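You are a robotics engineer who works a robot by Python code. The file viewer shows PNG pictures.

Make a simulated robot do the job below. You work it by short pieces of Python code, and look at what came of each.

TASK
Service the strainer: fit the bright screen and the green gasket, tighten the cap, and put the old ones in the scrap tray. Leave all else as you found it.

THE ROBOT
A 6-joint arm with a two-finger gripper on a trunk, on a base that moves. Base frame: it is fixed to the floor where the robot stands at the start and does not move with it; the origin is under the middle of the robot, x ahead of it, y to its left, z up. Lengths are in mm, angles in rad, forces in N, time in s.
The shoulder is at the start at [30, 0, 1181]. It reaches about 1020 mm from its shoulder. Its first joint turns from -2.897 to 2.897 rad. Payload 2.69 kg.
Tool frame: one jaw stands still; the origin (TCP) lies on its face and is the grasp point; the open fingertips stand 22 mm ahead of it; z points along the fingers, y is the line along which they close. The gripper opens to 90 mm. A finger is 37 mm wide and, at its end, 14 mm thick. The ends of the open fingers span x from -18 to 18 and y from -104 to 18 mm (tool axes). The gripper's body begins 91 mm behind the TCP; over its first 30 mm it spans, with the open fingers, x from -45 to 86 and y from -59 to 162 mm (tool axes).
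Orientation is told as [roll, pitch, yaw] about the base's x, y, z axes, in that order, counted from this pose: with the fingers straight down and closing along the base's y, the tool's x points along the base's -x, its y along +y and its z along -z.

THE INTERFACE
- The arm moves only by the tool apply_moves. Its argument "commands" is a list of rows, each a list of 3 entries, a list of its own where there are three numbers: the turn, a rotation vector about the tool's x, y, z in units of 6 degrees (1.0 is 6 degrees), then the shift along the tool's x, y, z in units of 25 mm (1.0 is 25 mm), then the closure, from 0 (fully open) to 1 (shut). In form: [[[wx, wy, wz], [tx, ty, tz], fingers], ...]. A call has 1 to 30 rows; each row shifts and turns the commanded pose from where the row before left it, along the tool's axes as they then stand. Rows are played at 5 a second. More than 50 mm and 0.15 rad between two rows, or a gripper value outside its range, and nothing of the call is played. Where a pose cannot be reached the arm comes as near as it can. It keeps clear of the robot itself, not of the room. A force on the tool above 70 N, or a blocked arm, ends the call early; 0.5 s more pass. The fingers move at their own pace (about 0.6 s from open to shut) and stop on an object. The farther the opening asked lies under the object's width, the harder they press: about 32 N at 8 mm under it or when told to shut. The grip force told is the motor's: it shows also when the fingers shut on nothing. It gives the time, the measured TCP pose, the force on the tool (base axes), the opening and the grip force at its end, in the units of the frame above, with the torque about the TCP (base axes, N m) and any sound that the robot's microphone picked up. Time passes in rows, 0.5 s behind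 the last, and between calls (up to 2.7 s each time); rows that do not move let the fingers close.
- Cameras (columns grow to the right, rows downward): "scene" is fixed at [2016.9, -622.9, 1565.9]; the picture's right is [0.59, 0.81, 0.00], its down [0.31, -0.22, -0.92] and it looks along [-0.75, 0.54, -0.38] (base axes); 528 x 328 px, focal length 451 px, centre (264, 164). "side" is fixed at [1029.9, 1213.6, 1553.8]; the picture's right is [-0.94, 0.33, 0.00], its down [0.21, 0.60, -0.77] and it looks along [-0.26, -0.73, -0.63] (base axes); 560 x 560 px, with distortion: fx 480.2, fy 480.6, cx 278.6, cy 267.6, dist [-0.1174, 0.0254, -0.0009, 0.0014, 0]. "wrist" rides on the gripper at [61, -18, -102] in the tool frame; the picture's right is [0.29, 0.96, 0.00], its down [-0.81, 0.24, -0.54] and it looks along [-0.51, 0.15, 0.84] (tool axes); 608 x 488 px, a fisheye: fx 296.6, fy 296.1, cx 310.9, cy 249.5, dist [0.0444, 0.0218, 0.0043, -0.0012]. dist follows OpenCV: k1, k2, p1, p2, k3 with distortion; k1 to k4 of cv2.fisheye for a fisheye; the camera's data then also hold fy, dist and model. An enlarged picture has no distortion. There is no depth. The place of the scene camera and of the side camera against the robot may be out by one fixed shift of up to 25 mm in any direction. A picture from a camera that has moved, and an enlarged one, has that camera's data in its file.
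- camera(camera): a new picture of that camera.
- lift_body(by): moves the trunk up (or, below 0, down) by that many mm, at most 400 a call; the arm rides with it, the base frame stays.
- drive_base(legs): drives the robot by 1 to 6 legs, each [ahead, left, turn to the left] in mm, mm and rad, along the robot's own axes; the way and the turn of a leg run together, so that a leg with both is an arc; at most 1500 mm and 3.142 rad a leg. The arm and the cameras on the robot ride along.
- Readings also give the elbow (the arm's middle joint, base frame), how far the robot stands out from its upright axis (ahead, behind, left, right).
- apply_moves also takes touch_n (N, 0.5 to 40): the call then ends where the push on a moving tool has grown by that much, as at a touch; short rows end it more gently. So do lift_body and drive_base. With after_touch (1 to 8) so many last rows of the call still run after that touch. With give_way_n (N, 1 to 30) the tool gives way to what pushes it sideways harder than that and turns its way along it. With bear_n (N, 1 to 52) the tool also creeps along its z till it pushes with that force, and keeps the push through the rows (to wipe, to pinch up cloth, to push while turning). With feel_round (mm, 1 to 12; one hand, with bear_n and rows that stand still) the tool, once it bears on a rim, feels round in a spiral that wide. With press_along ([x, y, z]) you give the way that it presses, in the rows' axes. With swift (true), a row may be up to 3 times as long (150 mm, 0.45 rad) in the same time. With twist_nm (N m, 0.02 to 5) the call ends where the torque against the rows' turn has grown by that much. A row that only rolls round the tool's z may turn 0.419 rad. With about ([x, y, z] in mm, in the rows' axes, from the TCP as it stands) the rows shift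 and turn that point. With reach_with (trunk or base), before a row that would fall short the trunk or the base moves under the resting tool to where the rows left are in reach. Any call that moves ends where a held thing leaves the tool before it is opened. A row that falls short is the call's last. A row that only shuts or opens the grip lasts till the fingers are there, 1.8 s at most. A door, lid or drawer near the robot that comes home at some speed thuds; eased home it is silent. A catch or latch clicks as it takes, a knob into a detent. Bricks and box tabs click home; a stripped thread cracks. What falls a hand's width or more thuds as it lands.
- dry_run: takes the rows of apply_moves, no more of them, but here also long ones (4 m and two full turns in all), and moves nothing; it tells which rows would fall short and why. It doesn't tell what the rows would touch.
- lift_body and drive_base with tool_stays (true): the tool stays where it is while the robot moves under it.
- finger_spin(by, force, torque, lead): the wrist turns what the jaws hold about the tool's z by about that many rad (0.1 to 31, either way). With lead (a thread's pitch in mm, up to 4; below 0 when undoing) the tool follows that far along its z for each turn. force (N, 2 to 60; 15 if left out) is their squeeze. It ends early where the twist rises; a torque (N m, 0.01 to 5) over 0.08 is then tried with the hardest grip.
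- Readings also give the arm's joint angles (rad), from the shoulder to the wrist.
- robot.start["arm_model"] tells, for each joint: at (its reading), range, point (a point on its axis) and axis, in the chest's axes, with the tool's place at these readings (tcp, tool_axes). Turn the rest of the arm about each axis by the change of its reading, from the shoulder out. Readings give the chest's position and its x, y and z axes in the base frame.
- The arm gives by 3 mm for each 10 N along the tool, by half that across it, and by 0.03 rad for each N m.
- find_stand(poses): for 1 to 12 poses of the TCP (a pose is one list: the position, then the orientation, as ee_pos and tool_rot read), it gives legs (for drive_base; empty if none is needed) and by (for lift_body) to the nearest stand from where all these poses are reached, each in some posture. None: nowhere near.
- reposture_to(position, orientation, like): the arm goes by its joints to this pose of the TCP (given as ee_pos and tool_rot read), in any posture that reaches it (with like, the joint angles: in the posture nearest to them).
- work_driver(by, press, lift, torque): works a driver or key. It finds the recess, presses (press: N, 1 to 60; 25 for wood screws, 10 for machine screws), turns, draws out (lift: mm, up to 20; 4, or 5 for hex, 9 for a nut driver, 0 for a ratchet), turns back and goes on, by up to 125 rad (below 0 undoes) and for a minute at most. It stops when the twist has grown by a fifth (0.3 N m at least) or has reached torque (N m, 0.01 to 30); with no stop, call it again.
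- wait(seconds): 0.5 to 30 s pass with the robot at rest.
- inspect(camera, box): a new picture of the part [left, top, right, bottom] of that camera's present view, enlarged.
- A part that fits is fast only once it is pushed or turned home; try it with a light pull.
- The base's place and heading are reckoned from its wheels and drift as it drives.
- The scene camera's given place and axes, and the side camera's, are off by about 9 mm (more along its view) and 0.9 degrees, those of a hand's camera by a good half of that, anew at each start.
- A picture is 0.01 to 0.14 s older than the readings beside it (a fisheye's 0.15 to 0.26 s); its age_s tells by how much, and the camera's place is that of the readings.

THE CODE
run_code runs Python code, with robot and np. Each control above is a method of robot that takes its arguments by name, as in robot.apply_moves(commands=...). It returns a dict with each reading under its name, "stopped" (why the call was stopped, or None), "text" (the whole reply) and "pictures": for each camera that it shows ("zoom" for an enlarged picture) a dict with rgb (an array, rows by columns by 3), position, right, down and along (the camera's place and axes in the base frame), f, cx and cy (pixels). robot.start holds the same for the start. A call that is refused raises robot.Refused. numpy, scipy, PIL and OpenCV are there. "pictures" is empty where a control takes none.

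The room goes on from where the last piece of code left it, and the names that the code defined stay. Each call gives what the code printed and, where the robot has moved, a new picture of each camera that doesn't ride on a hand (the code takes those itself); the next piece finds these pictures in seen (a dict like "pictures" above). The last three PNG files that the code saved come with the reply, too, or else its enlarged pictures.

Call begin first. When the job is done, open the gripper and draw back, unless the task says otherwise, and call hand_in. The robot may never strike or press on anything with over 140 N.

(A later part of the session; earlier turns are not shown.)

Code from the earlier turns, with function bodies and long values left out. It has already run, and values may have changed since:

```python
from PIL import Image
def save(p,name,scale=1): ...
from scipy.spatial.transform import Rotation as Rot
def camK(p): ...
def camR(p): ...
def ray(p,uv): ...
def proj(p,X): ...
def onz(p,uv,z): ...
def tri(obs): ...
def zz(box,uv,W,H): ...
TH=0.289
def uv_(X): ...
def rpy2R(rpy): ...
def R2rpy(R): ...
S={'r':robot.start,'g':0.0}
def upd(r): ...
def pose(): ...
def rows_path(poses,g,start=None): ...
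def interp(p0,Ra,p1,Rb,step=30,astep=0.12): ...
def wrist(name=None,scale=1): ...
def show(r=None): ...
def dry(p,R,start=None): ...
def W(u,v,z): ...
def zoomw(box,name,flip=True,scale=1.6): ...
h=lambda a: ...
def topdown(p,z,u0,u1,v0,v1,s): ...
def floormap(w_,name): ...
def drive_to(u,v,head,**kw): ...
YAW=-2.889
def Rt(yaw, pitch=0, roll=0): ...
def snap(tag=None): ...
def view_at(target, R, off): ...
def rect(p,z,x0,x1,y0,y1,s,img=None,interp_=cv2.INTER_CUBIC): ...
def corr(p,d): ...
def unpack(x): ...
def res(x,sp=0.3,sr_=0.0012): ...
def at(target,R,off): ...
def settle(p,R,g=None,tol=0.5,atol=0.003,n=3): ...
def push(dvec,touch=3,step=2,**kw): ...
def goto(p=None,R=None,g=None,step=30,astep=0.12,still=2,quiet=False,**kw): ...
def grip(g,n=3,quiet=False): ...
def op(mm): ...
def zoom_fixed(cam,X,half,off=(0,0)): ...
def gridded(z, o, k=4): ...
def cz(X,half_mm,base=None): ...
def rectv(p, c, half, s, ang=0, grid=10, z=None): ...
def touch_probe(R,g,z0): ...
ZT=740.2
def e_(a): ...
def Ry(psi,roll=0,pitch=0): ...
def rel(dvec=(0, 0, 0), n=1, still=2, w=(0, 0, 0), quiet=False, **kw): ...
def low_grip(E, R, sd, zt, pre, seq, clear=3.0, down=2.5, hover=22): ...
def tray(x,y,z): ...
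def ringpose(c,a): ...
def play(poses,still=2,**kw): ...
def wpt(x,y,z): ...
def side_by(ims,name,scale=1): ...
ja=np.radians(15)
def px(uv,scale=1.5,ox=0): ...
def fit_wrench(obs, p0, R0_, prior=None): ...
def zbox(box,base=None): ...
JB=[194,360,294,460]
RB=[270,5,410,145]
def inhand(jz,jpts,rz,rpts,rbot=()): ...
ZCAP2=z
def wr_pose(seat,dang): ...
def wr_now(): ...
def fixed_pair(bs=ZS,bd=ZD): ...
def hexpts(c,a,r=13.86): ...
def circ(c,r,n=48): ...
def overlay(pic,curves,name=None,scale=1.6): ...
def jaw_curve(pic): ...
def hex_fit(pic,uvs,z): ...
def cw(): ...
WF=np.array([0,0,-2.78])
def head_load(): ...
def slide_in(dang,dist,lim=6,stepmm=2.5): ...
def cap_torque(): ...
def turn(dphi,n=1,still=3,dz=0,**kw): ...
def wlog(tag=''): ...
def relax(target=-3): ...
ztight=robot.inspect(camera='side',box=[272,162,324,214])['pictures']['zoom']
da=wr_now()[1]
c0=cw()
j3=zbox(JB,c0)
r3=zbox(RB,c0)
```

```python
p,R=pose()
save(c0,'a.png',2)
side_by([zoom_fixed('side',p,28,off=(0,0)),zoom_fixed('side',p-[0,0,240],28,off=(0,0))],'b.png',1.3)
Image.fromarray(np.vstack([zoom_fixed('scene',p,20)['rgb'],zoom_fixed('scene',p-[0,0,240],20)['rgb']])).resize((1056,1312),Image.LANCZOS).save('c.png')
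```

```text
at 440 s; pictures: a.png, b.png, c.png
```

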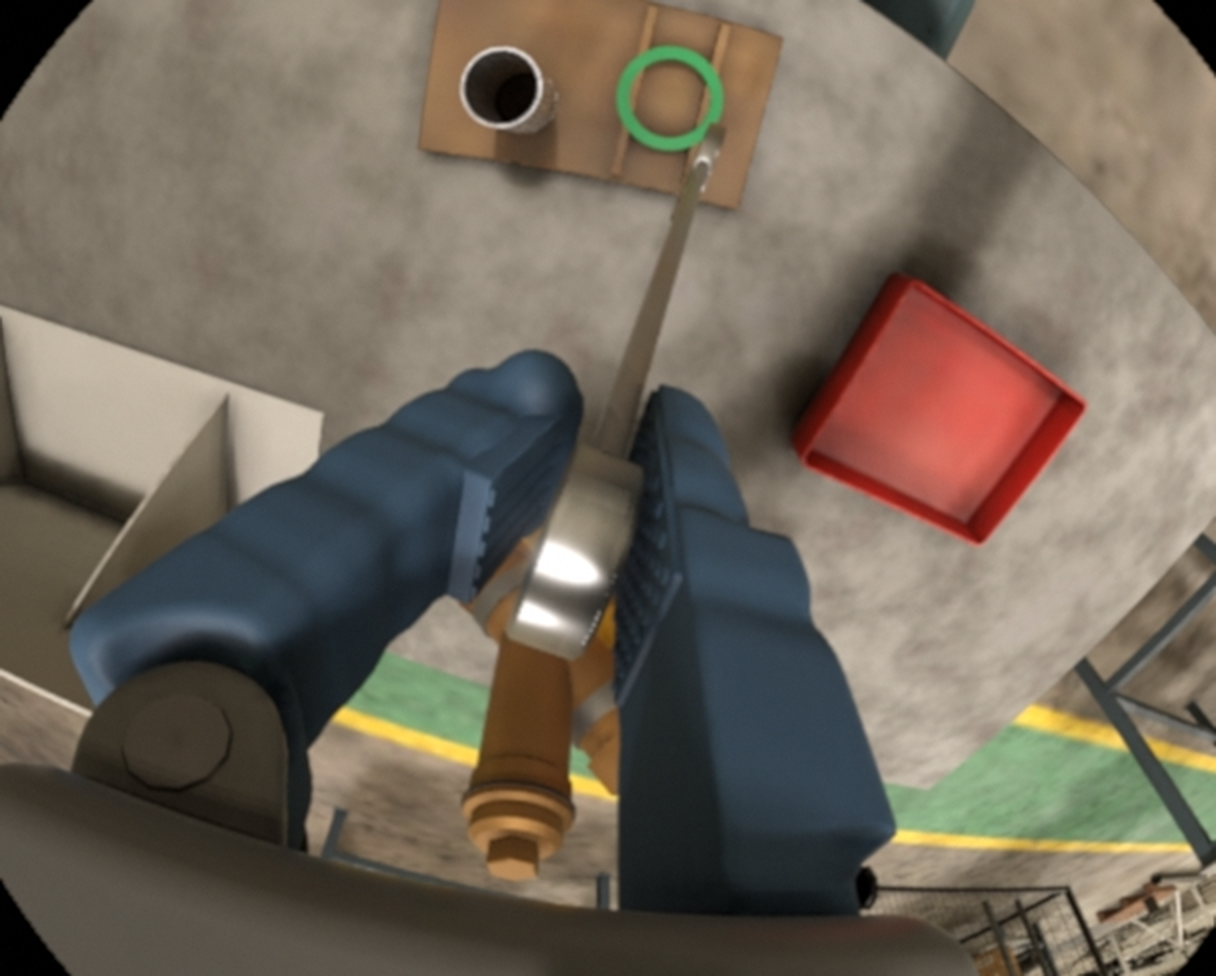

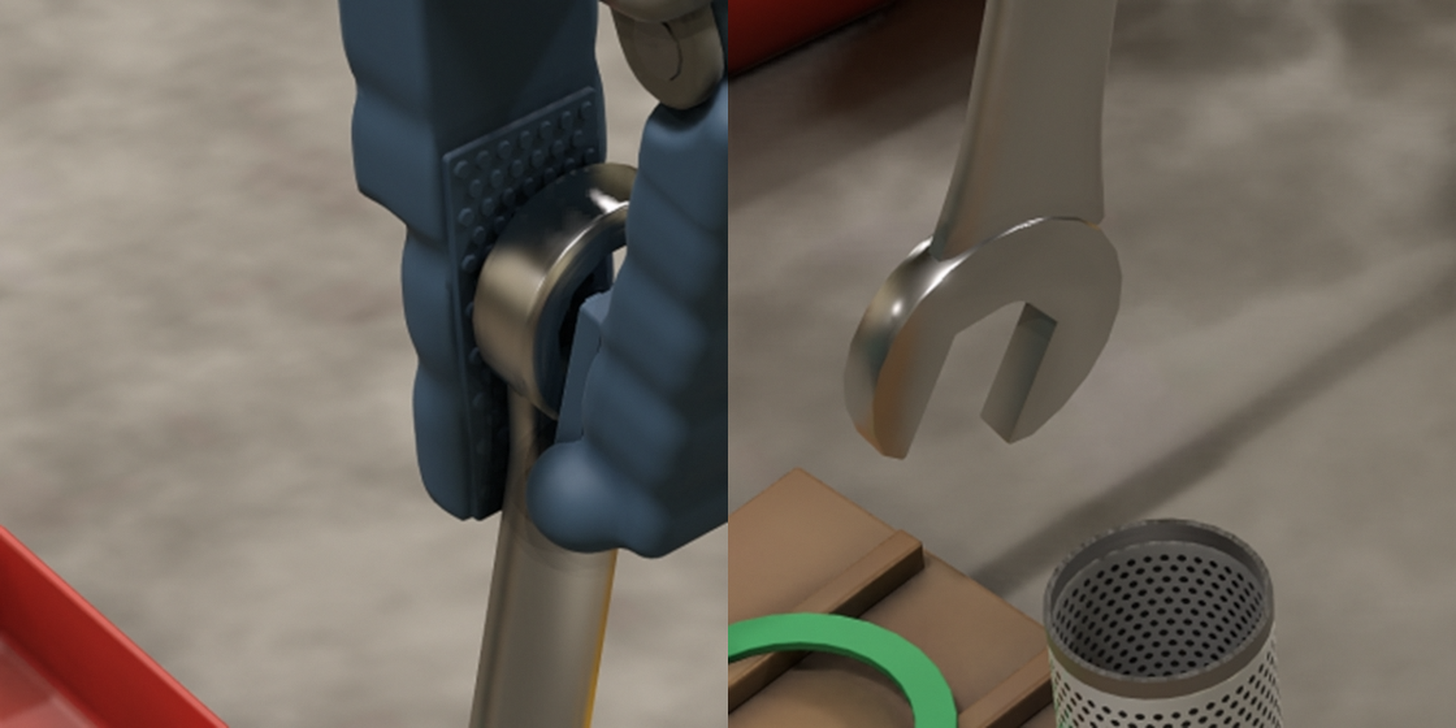

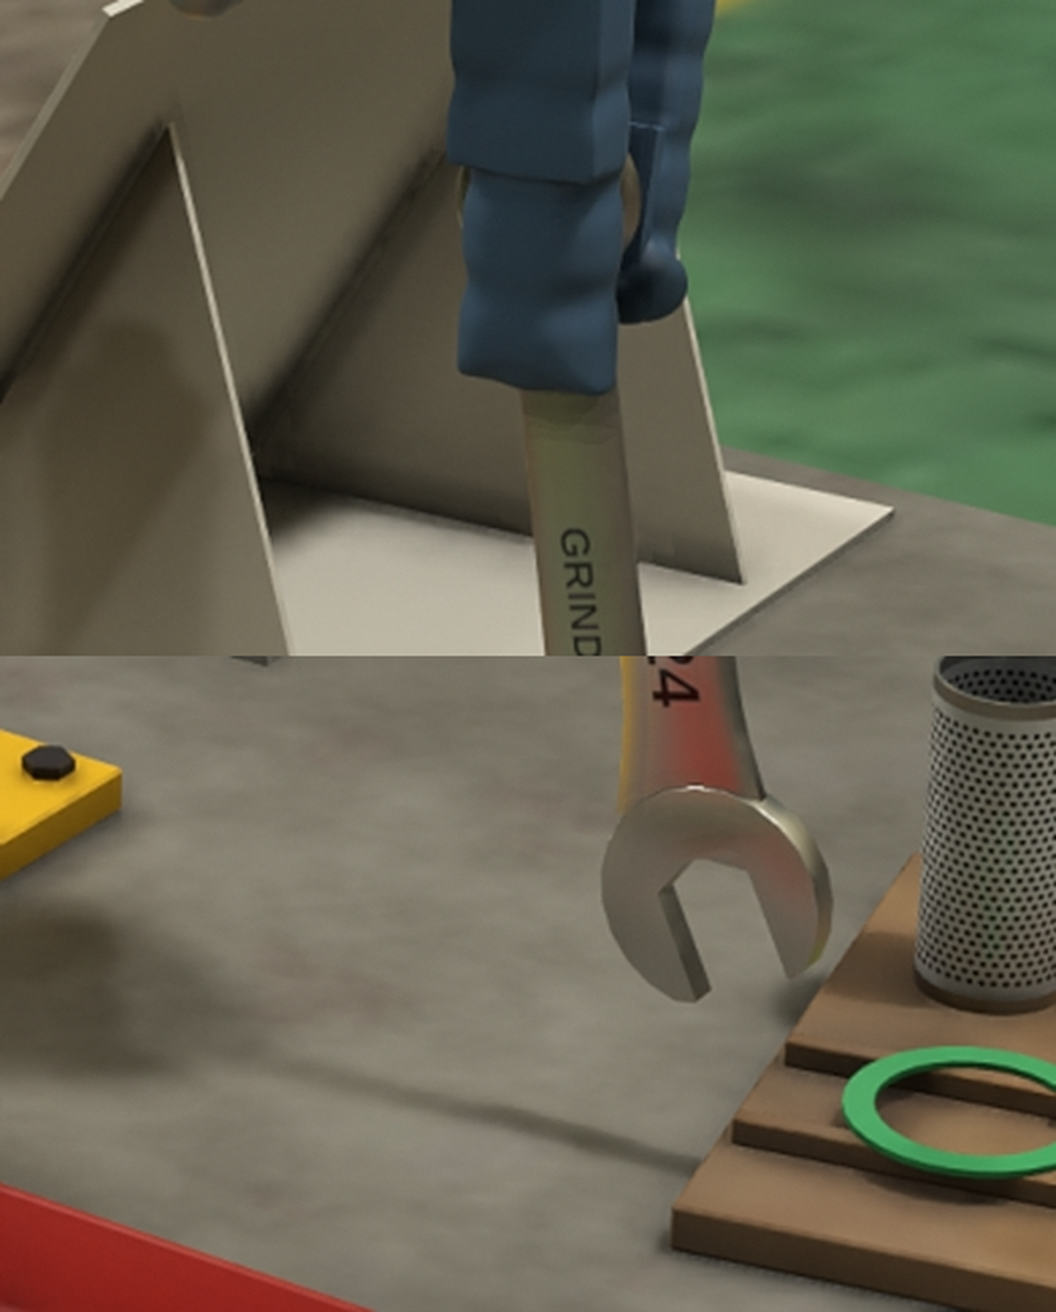

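```python
grip(op(9),2); grip(op(3),3)
p,R=pose(); c0=cw(); save(c0,'a.png',2)
side_by([zoom_fixed('side',p,28,off=(0,0)),zoom_fixed('side',p-[0,0,240],28,off=(0,0))],'b.png',1.3)
Image.fromarray(np.vstack([zoom_fixed('scene',p,20)['rgb'],zoom_fixed('scene',p-[0,0,240],20)['rgb']])).resize((1056,1312),Image.LANCZOS).save('c.png')
```

```text
t 440.6 pos [921.2, 437.0, 1026.1] rot [0.006, 0.007, -2.78] F [0.6, 0.0, -2.6] M [0.0, 0.0, -0.01] open 13.7 ff 19.1 q [0.26, 0.417, 0.0, 1.965, 0.005, 0.766, -0.375]  ['mean force: [-0.05, -0.13, -2.72]']
t 441.4 pos [921.3, 437.1, 1026.1] rot [0.006, 0.007, -2.78] F [0.1, 0.1, -3.8] M [0.01, -0.02, 0.03] open 13.7 ff 19.4 q [0.26, 0.417, 0.0, 1.967, 0.005, 0.766, -0.375]  ['mean force: [0.05, -0.01, -2.74]']
at 441 s; pictures: scene, side, a.png, b.png, c.png
```

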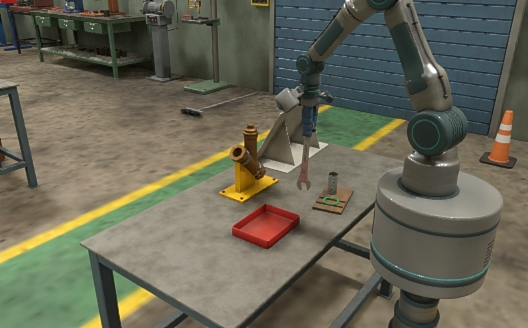

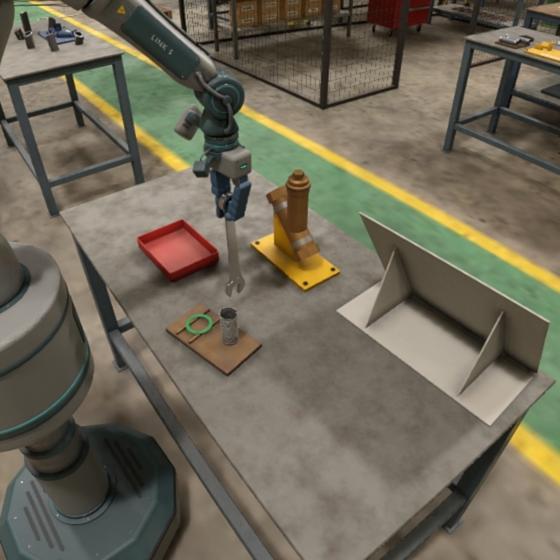

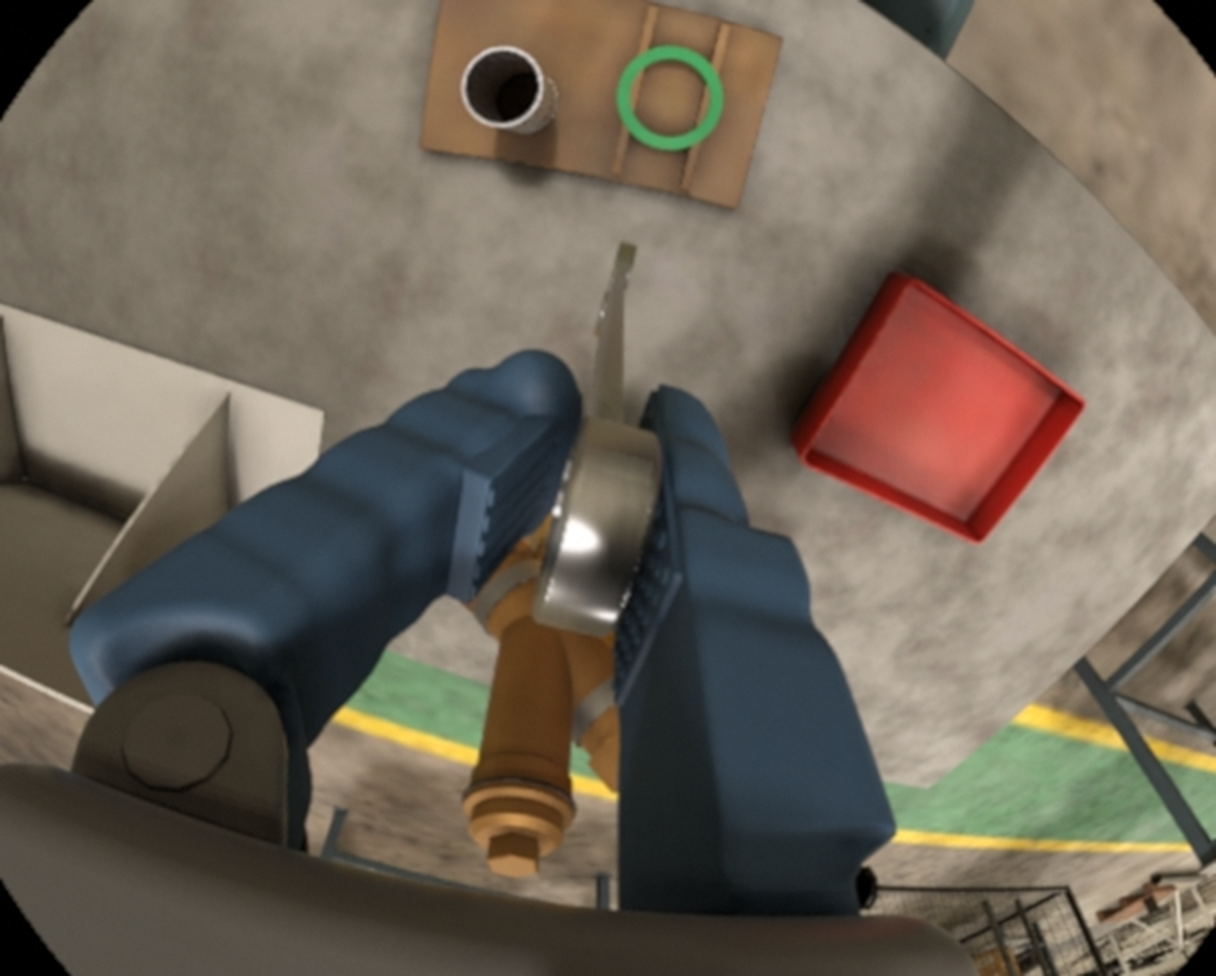

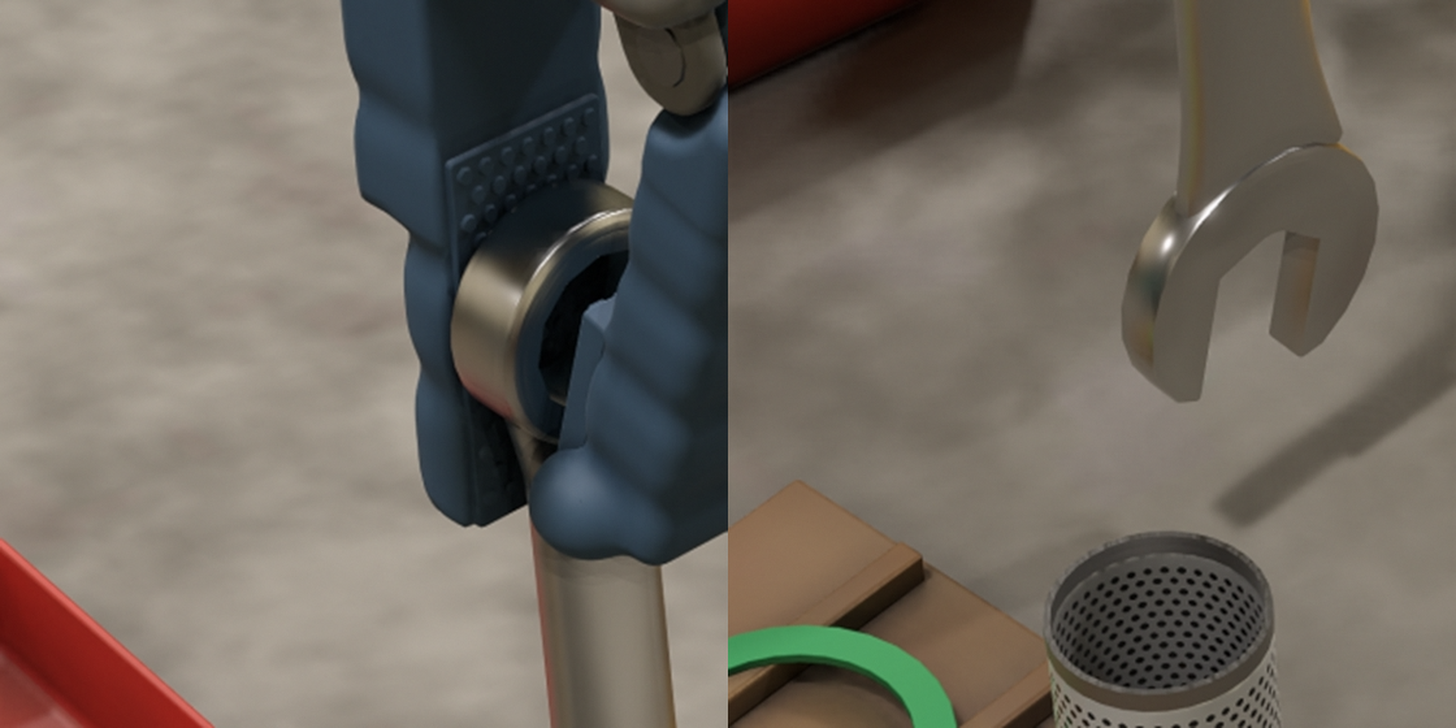

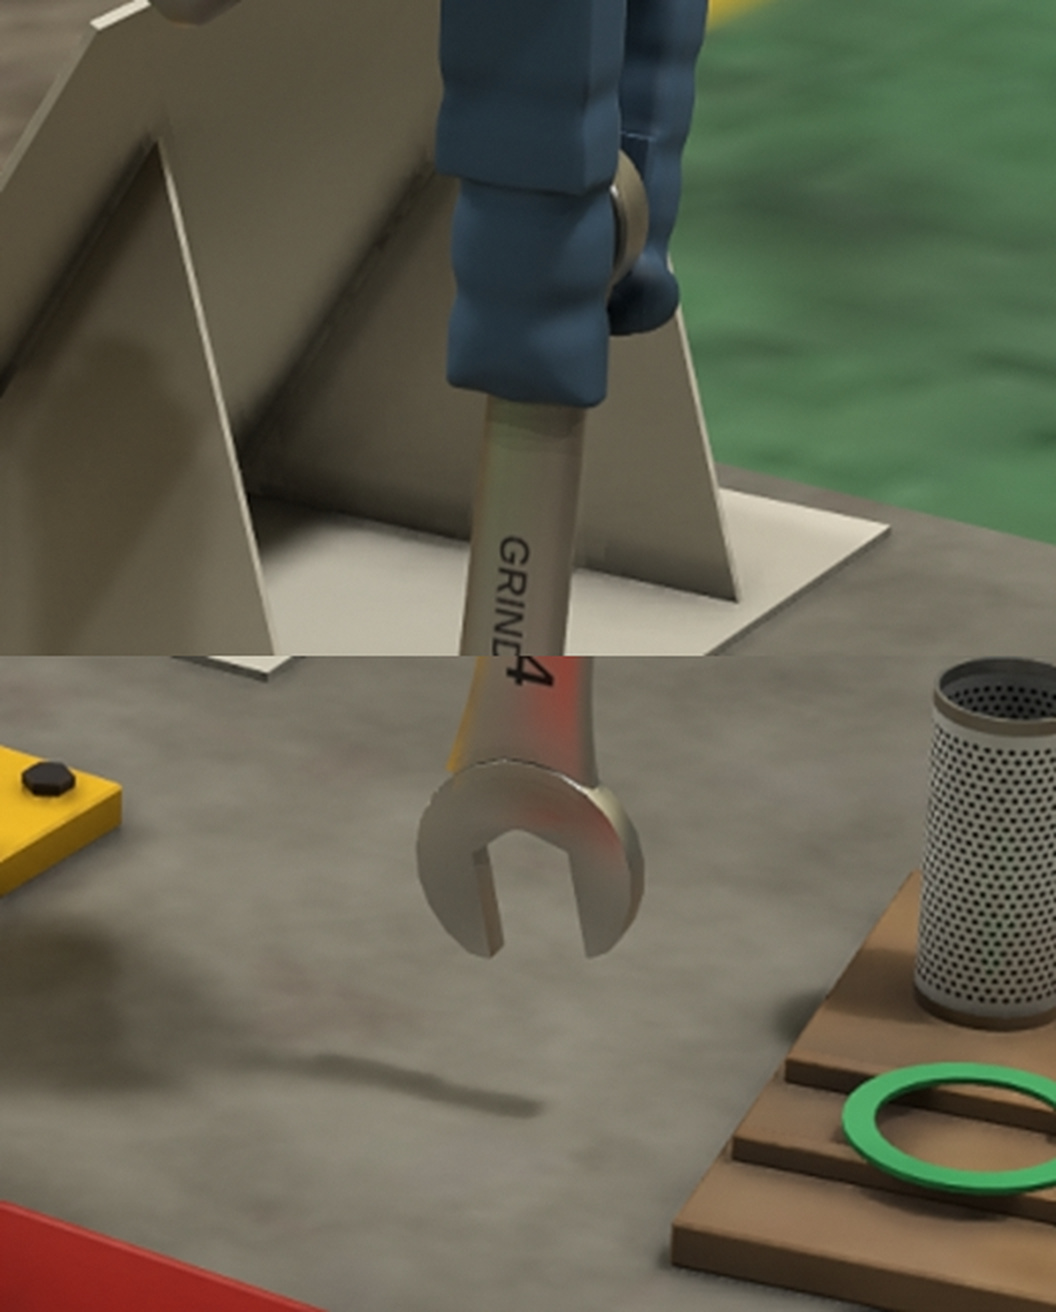

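```python
PSI=TH+np.radians(195)-np.pi/2
HT=W(850,-372,ZT)
TIP=np.array([0,-12.7,247.])
def lay_pose(tilt,hz=0): 
    R=Ry(PSI,-tilt); return at(HT+[0,0,hz],R,TIP),R
p,R=pose()
ps=interp(p,R,p+[0,0,30],R,30)+interp(p+[0,0,30],R,*lay_pose(0,60),80,0.3)+[lay_pose(t,3) for t in np.linspace(0,1.34,12)]
print(len(ps)); d_=robot.dry_run(commands=rows_path(ps,S['g'])); print(d_['text'])
print(uv_(lay_pose(1.34)[0]))
```

```text
20
would fall short: row 14, 15, 16, 17, 18, 19, 20 (row 14: joint 6 at its end (1 is at the shoulder); short by 21.0 mm and 0.087 rad; another posture of the arm reaches the last pose; with reach_with the robot looks for a place from which the rows are in reach)
[1079. -311.  809.]
at 441 s; pictures: scene, side
```

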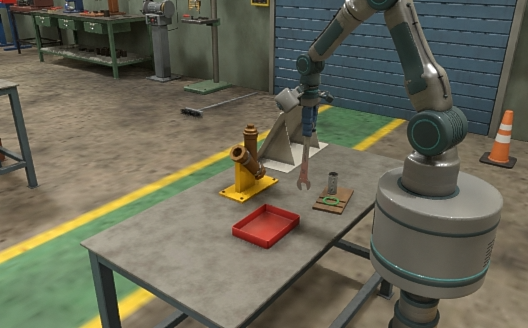

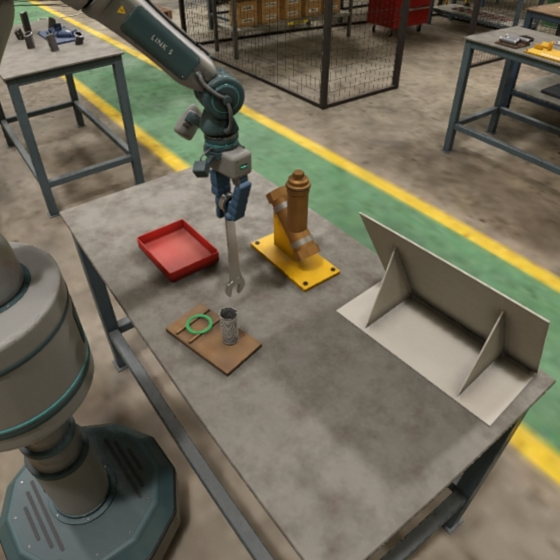

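```python
def lay_pose(tilt,head,hz,HT):
    R=Ry(TH+np.radians(head)-np.pi/2,-tilt); return at(HT+[0,0,hz],R,TIP),R
p,R=pose()
def lay_path(HT,h0,h1,n=12):
    out=[]
    for t in np.linspace(0,1,n):
        tilt=1.34*t; head=h0+(h1-h0)*np.clip((tilt-0.1)/0.8,0,1); out.append(lay_pose(tilt,head,3,HT))
    return out
for (u,v,h0,h1) in [(820,-280,95,140),(820,-280,95,130),(830,-290,95,150)]:
    HT=W(u,v,ZT); pe,Re=lay_pose(0,h0,60,HT)
    ps=[(p+[0,0,30],R)]+[(p+[0,0,30]+(pe-p-[0,0,30])*t,Rt(0.11+t*(TH+np.radians(h0)-np.pi/2-YAW-0.11))) for t in np.linspace(0,1,9)[1:]]+lay_path(HT,h0,h1,18)
    print(u,v,h0,h1,robot.dry_run(commands=rows_path(ps,S['g']))['text'], uv_(ps[-1][0]))
```

```text
820 -280 95 140 every row is in reach [1002. -433.  812.]
820 -280 95 130 would fall short: row 27 (row 27: the arm is stretched; short by 10.0 mm and 0.035 rad; the last pose is in reach with the trunk moved by -50.0 mm; with reach_with the robot looks for a place from which the rows are in reach) [ 973. -462.  812.]
830 -290 95 150 every row is in reach [1036. -409.  812.]
at 441 s; pictures: scene, side
```

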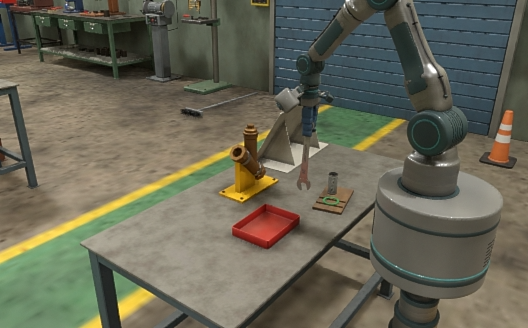

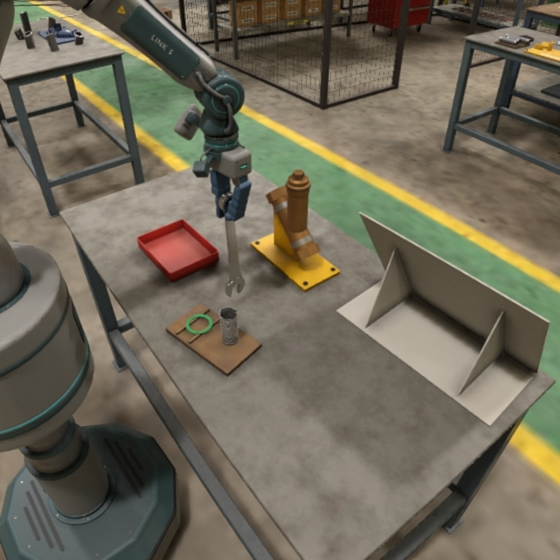

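```python
HT=W(830,-290,ZT)
def smooth(p1,R1=None,n=28,yaw=None,**kw):
    p0,Ra=pose(); R1=Ra if R1 is None else R1
    w=Rot.from_matrix(R1@Ra.T).as_rotvec() if yaw is None else np.array([0,0,yaw])
    ts=0.5-0.5*np.cos(np.linspace(0,np.pi,n+1)[1:])
    return play([(p0+(np.array(p1)-p0)*t,Rot.from_rotvec(w*t).as_matrix()@Ra) for t in ts],**kw)
p,R=pose(); smooth(p+[0,0,28],n=6,still=0)
pe,Re=lay_pose(0,95,60,HT); pe[2]=pose()[0][2]
smooth(pe,n=28,yaw=1.5)
p,R=pose(); c0=cw(); save(c0,'a.png',2)
side_by([zoom_fixed('side',p,28,off=(0,0)),zoom_fixed('side',p-[0,0,240],28,off=(0,0))],'b.png',1.3)
```

```text
t 442.9 pos [921.3, 436.6, 1050.7] rot [0.006, 0.007, -2.78] F [-0.3, -0.1, -3.0] M [0.01, -0.01, -0.03] open 13.7 ff 19.2 q [0.262, 0.374, 0.0, 1.946, 0.005, 0.831, -0.375]  
t 449.8 pos [876.2, -27.9, 1053.5] rot [0.002, 0.009, -1.276] F [0.7, -0.1, -2.9] M [0.01, 0.0, 0.01] open 13.7 ff 32.1 q [-0.463, 0.869, 0.0, 1.049, -0.005, 1.225, -1.148]  ['mean force: [0.36, 0.06, -2.68]']
at 450 s; pictures: scene, side, a.png, b.png
```

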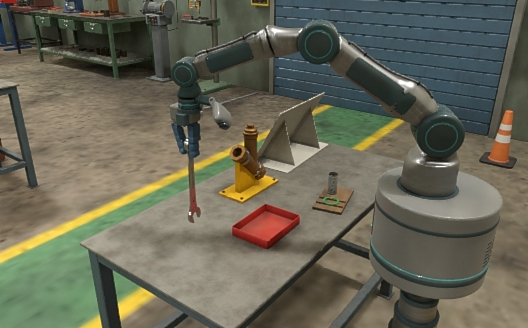

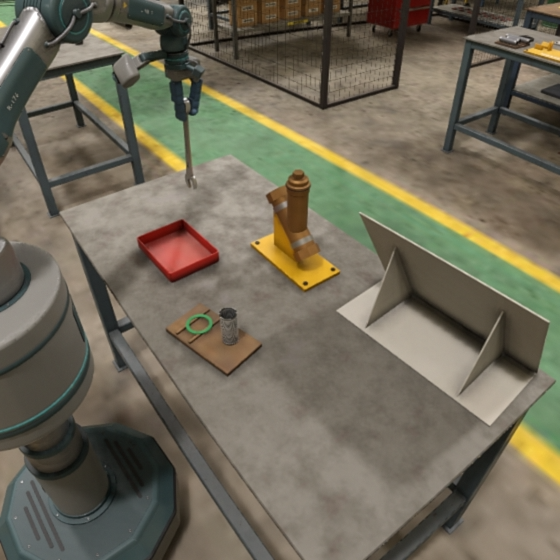

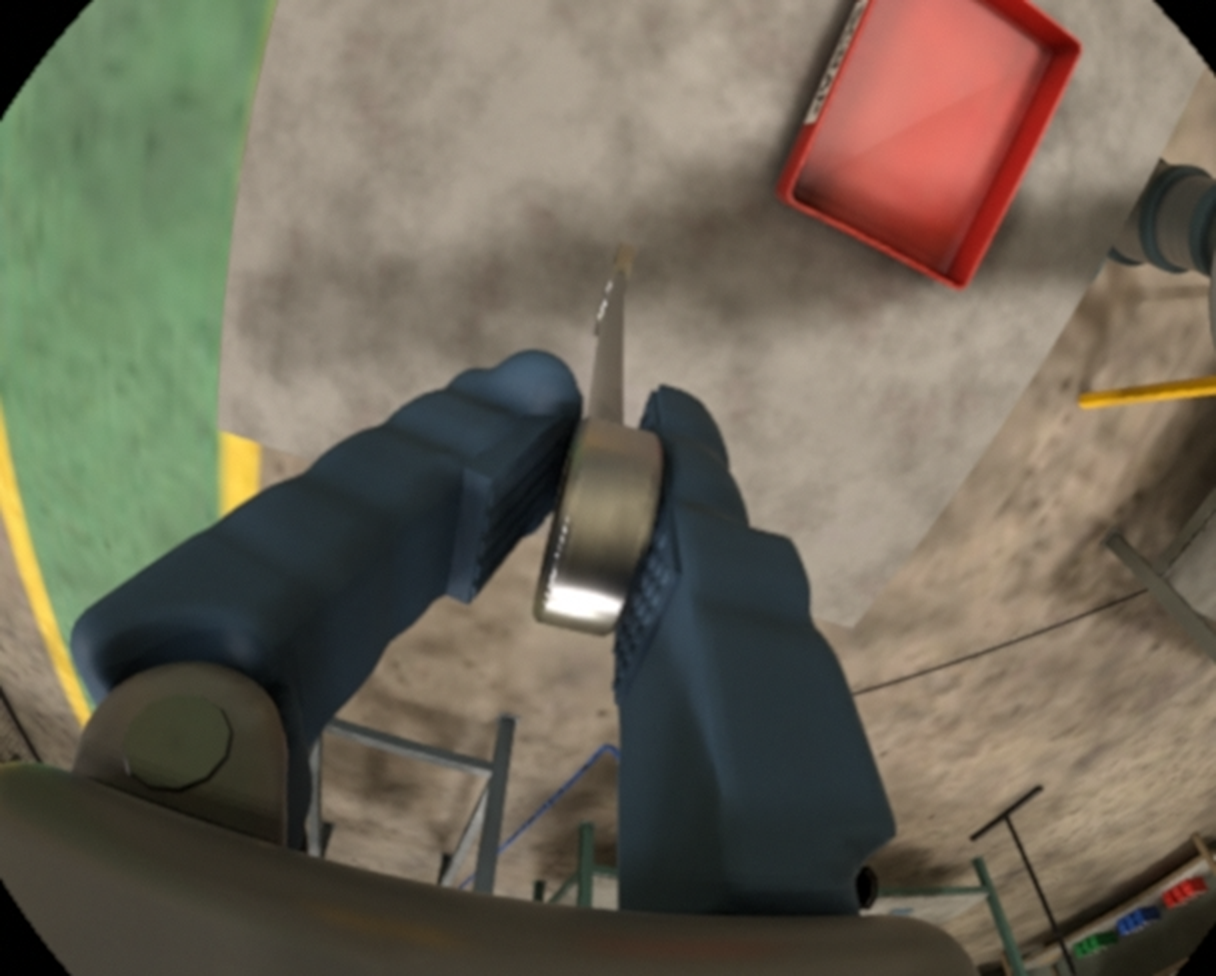

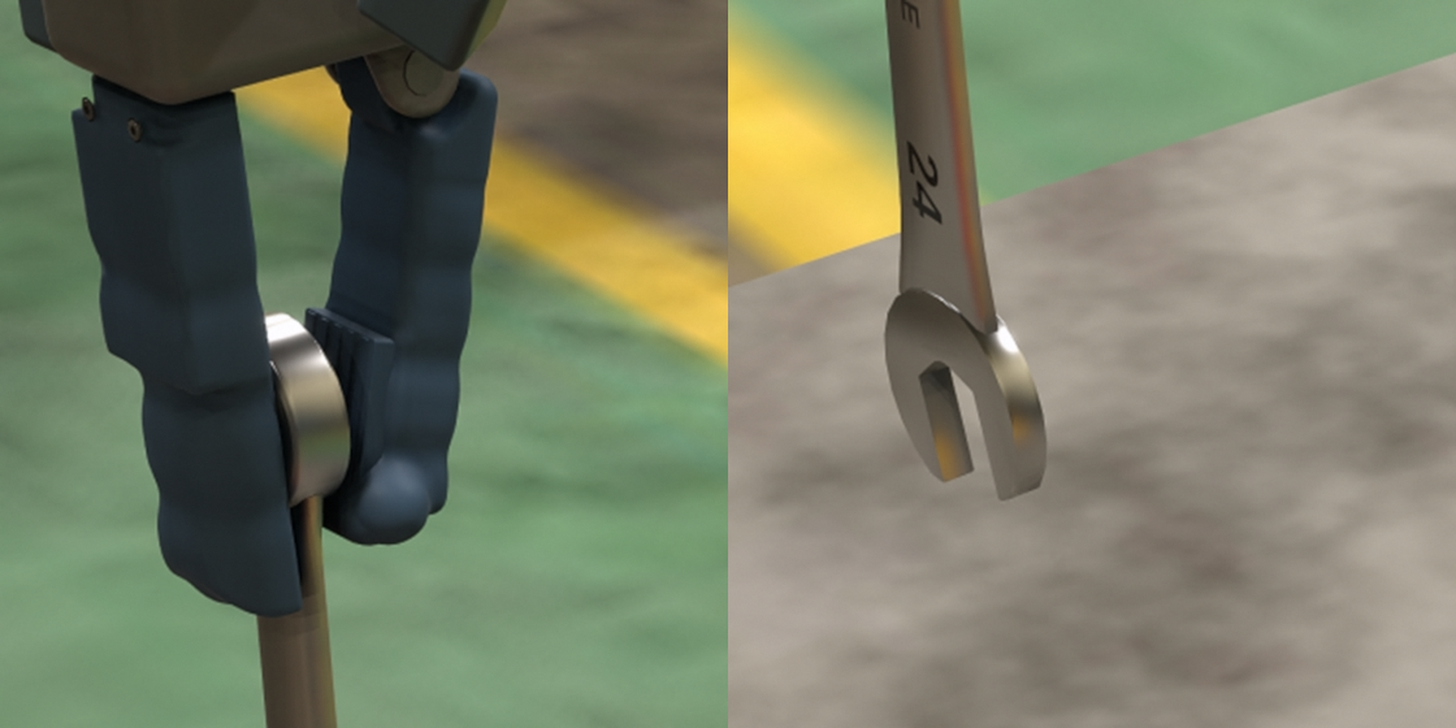

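```python
d_=c0['R'].T@ray(c0,h((622,246))); o_=c0['R'].T@(c0['position']-c0['tcp']); print(o_+d_*(240-o_[2])/d_[2])
TIP=np.array([-10,-22,247.])
pe,Re=lay_pose(0,95,25,HT)
dy=(np.arctan2(Re[1,0],Re[0,0])-np.arctan2(pose()[1][1,0],pose()[1][0,0]))%(2*np.pi); print(dy)
smooth(pe,n=22,yaw=dy)
r=push([0,0,-36],touch=2,step=1.2); upd(robot.wait(seconds=0.5)); show()
p,R=pose(); print('tip z in tool',p[2]-ZT)
```

```text
[ 14.256  -4.589 240.   ]
1.6522664625997168
t 454.6 pos [858.5, -27.2, 1011.1] rot [-0.004, 0.01, 0.376] F [-0.5, -0.4, -2.5] M [-0.02, 0.03, 0.01] open 13.7 ff 32.6 q [-0.445, 0.932, 0.0, 1.044, -0.002, 1.152, -2.82]  ['mean force: [-0.37, -0.27, -3.12]']
t 459.6 pos [860.6, -26.0, 987.4] rot [-0.004, 0.01, 0.376] F [-0.6, 0.3, -1.9] M [-0.04, 0.01, -0.03] open 13.7 ff 31.6 q [-0.445, 0.951, 0.0, 1.07, -0.002, 1.105, -2.819] STOP: stopped in row 23: the force on the tool changed by as much as was asked; the commanded pose now lies on the row's line, as far along as the tool got ["stopped in row 23: the force on the tool changed by as much as was asked; the commanded pose now lies on the row's line, as far along as the tool got"]
t 460.1 pos [860.6, -26.0, 987.4] rot [-0.004, 0.01, 0.376] F [-0.5, 0.9, -1.6] M [-0.04, 0.05, -0.03] open 13.7 ff 32.0 q [-0.445, 0.951, 0.0, 1.07, -0.002, 1.105, -2.819]  ['mean force: [-0.31, -0.21, -1.23]']
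tip z in tool 247.19999999999993
at 460 s; pictures: scene, side
```

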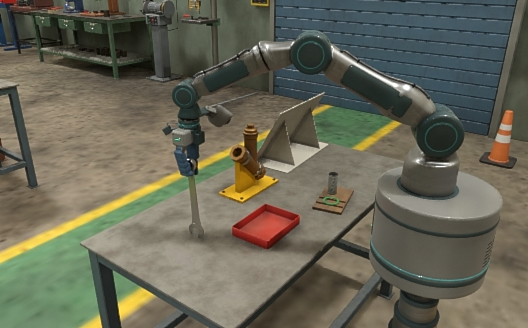

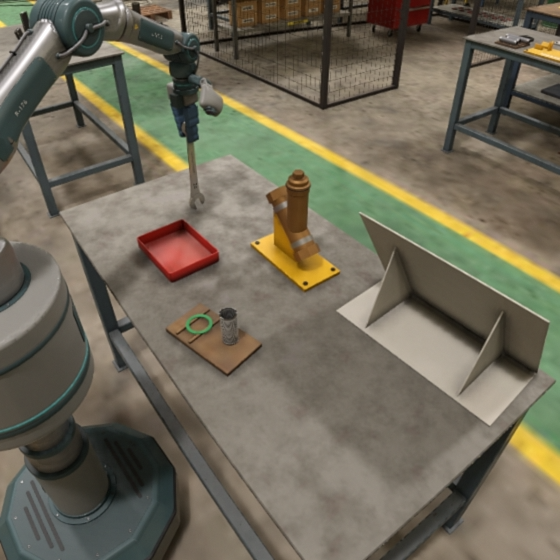

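```python
TIP=np.array([-15,-12.0,247.2]); p,R=pose(); HT=p+R@TIP; HT[2]=ZT; print(uv_(HT))
def lp(tilt,hz=2): return lay_pose(tilt,95+55*np.clip((tilt-0.1)/0.8,0,1),hz,HT)
ts=0.5-0.5*np.cos(np.linspace(0,np.pi,27)[1:])
ps=[lp(0.75*t) for t in ts]; print(robot.dry_run(commands=rows_path(ps,S['g']))['text'])
play(ps)
c0=cw(); save(c0,'a.png',2)
```

```text
[ 831. -282.  740.]
every row is in reach
t 466.1 pos [1018.2, -112.6, 932.4] rot [0.752, -0.003, 1.161] F [1.0, -0.4, -2.5] M [-0.08, -0.17, 0.03] open 13.7 ff 31.7 q [-0.941, 0.981, 0.0, 1.375, -0.908, 1.047, -2.525]  ['mean force: [-0.3, -0.17, -3.12]']
at 466 s; pictures: scene, side, a.png
```

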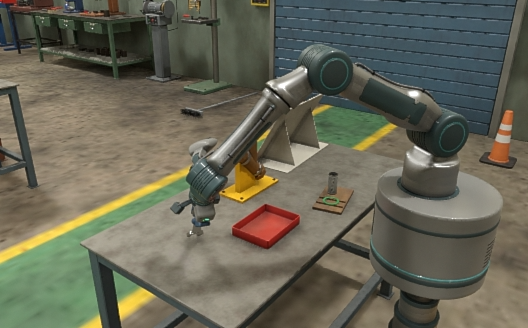

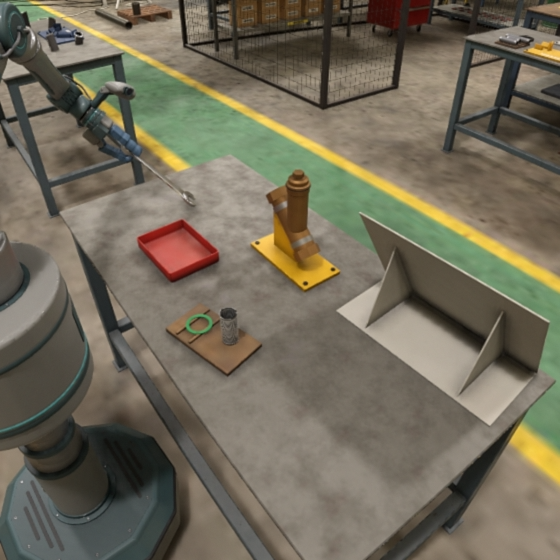

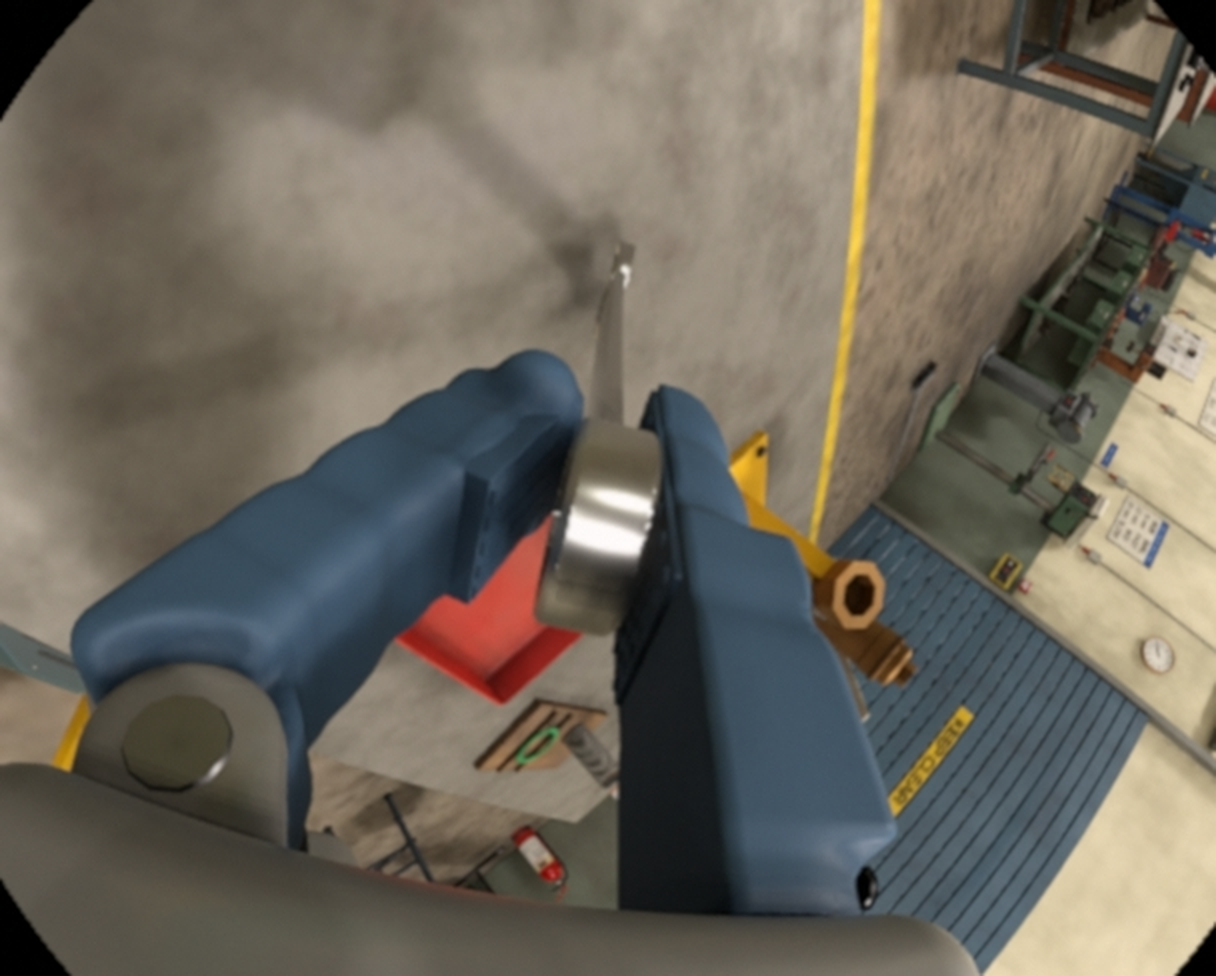

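```python
ts=0.5-0.5*np.cos(np.linspace(0,np.pi,23)[1:])
play([lp(0.75+(1.25-0.75)*t,1) for t in ts])
play([lp(1.25+(1.355-1.25)*t,0) for t in np.linspace(0,1,11)[1:]],touch_n=6)
p,R=pose(); c0=cw(); save(c0,'a.png',2); print(p+R@TIP,HT)
save(zoom_fixed('side',p,55,off=(0,0)),'b.png',1.8)
```

```text
t 470.9 pos [1096.2, -101.9, 831.2] rot [1.245, -0.001, 1.331] F [0.2, -0.3, -3.2] M [-0.05, -0.3, 0.04] open 13.7 ff 31.5 q [-1.162, 1.274, 0.0, 1.435, -1.358, 1.309, -2.014]  ['mean force: [-0.21, 0.31, -3.1]']
t 473.5 pos [1107.8, -103.5, 806.7] rot [1.356, 0.006, 1.332] F [0.4, 1.3, -3.2] M [-0.1, -0.29, 0.0] open 13.7 ff 31.4 q [-1.192, 1.391, 0.0, 1.337, -1.384, 1.415, -1.977]  ['mean force: [0.21, 0.01, -3.11]']
[879.076 -32.779 742.197] [877.022 -33.481 740.2  ]
at 474 s; pictures: scene, side, a.png, b.png
```

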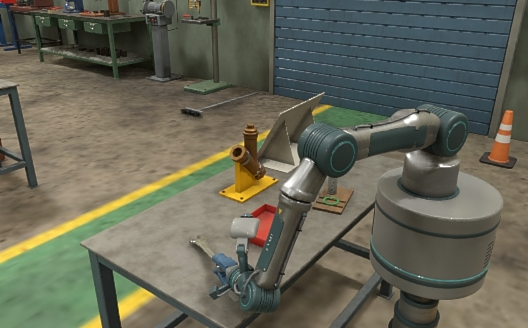

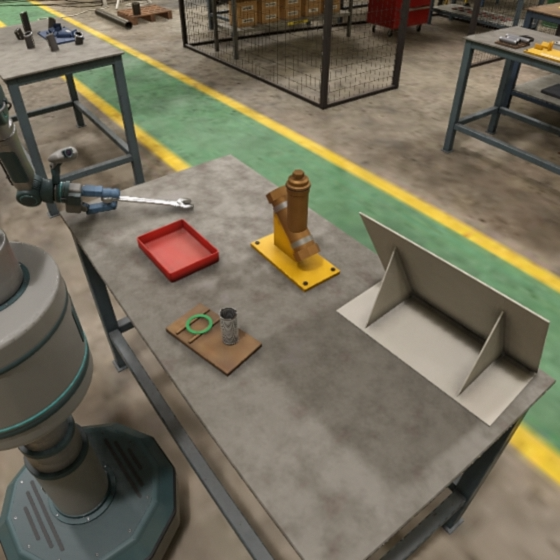

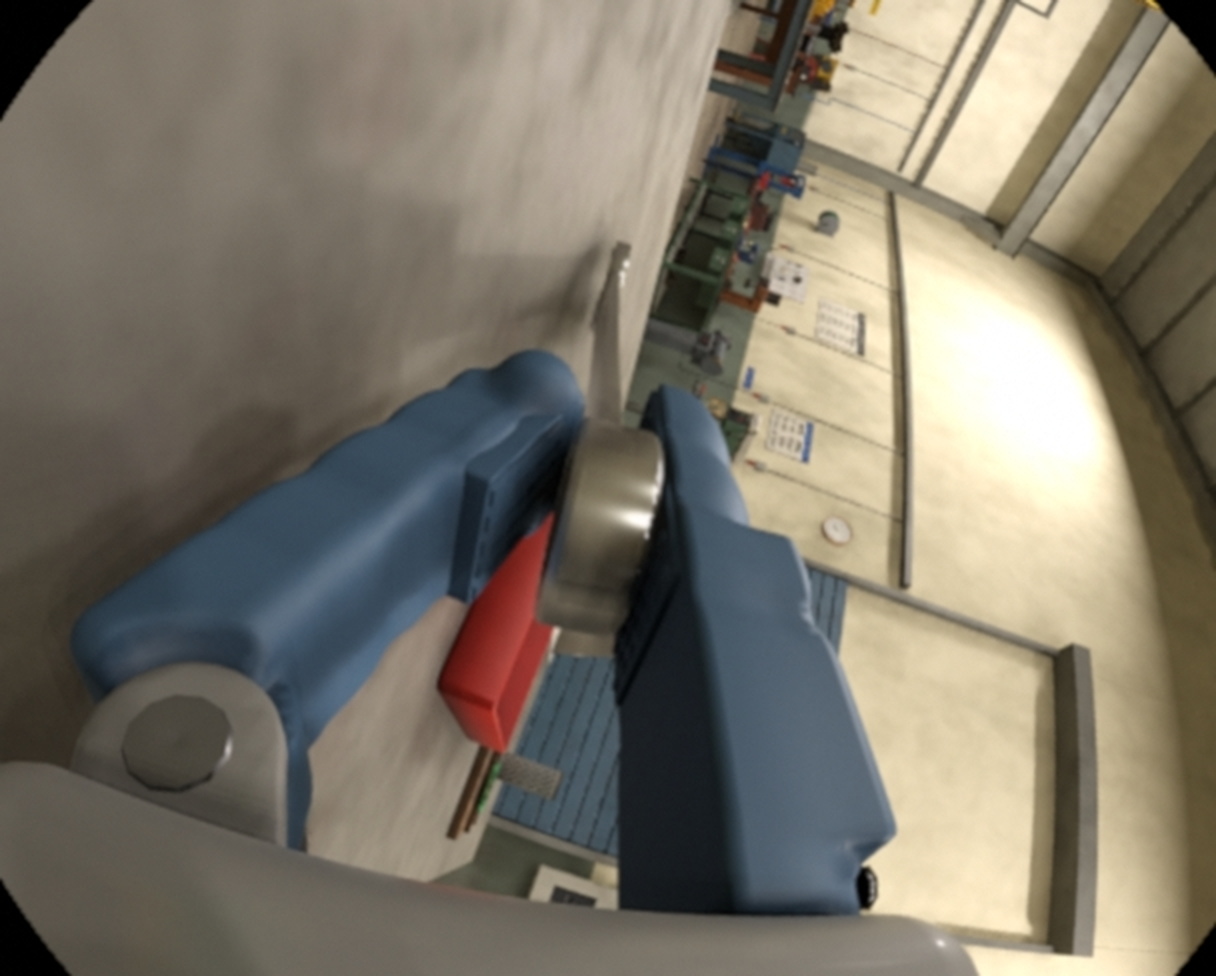

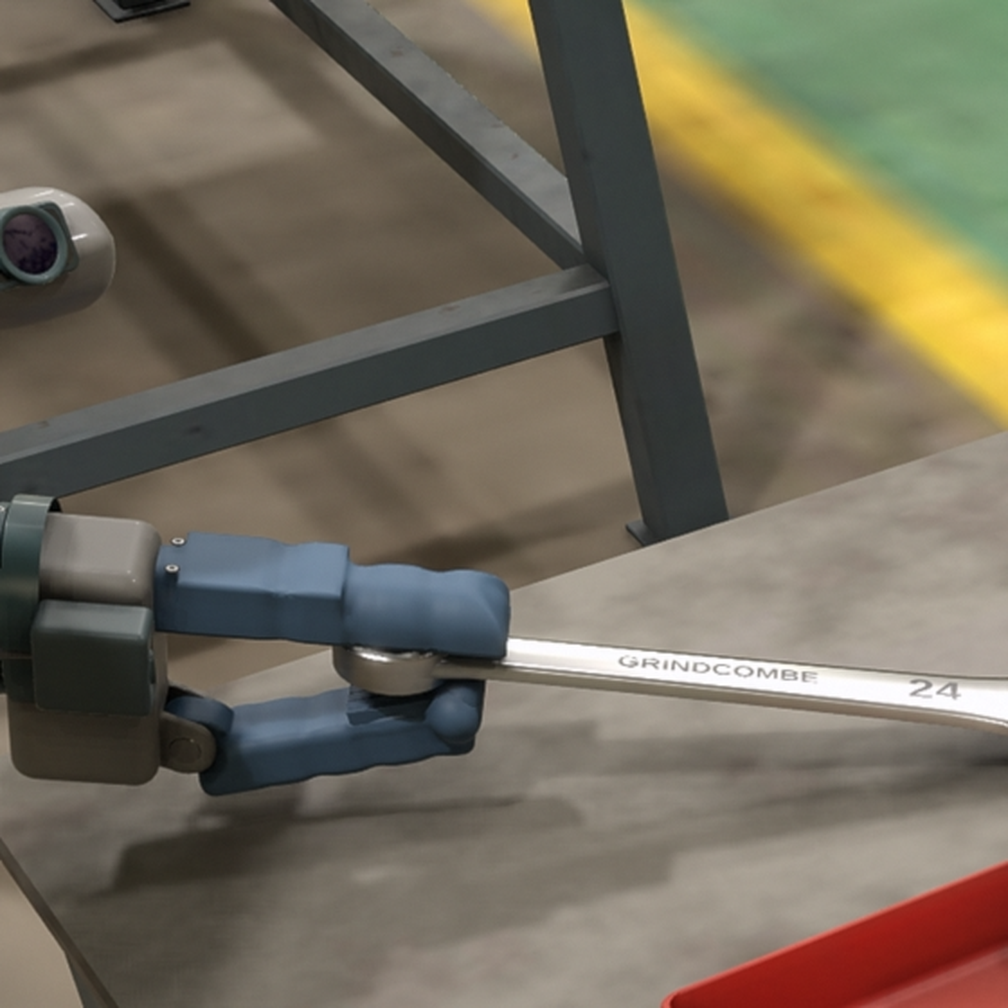

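```python
PIV=np.array([-42.,-80.])
def jaw_pts(mm):
    y=-(mm+9.7); z=PIV[1]+np.sqrt(87**2-(y-PIV[0])**2); c=np.array([y,z])
    a=np.arctan2(*(c-PIV))-np.arctan2(-33.7-PIV[0],6.6-PIV[1]); Q=np.array([[np.cos(a),np.sin(a)],[-np.sin(a),np.cos(a)]])
    return c,[PIV+Q@(np.array(q)-PIV) for q in [(-51,11),(-66,-76),(-58,-30)]]
def lowest(R,mm):
    c,qs=jaw_pts(mm); zs=[(R@[0,*c])[2]-10.5]+[(R@[0,*q])[2] for q in qs]+[(R@[0,0,22])[2]]; return min(zs)
p,R=pose(); print('clear now',p[2]+lowest(R,13.7)-ZT)
hd=e_(TH+np.radians(150)); c_xy=(p+R@[0,*jaw_pts(13.7)[0]])
def rel_pose(mm,tilt,back,clear=5):
    R=Ry(TH+np.radians(150)-np.pi/2,-tilt); q=c_xy-back*hd-R@[0,*jaw_pts(mm)[0]]; q[2]=max(ZT+clear-lowest(R,mm),0); return q,R
def play_g(items,still=2,**kw):
    rows=rows_path([(a,b) for a,b,_ in items],0)
    for r_,it in zip(rows,items): r_[2]=op(it[2])
    S['g']=rows[-1][2]; rows+=[[[0,0,0],[0,0,0],S['g']]]*still
    r=upd(robot.apply_moves(commands=rows,**kw)); show(r); return r
items=[]
for mm in np.arange(17,66,4.):
    q,Rq=rel_pose(mm+4,1.355,0,6); q[2]=max(q[2],p[2]); items.append((q,Rq,mm))
print([round(i[0][2],1) for i in items])
play_g(items)
p,R=pose(); save(zoom_fixed('side',p-[0,0,20],55,off=(20,0)),'b.png',1.8); save(cw(),'a.png',1.5)
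```

```text
clear now 18.24688658003049
[np.float64(806.7), np.float64(806.7), np.float64(806.7), np.float64(807.2), np.float64(811.0), np.float64(814.7), np.float64(818.4), np.float64(822.0), np.float64(825.4), np.float64(828.9), np.float64(832.2), np.float64(835.4), np.float64(838.5)]
t 476.8 pos [1086.6, -99.1, 835.9] rot [1.354, -0.007, 1.344] F [0.9, 0.2, -0.8] M [0.01, 0.08, 0.02] open 65.2 ff 0.5 q [-1.159, 1.316, 0.0, 1.415, -1.422, 1.4, -1.988]  ['mean force: [-0.18, -0.03, -1.33]']
at 477 s; pictures: scene, side, b.png, a.png
```

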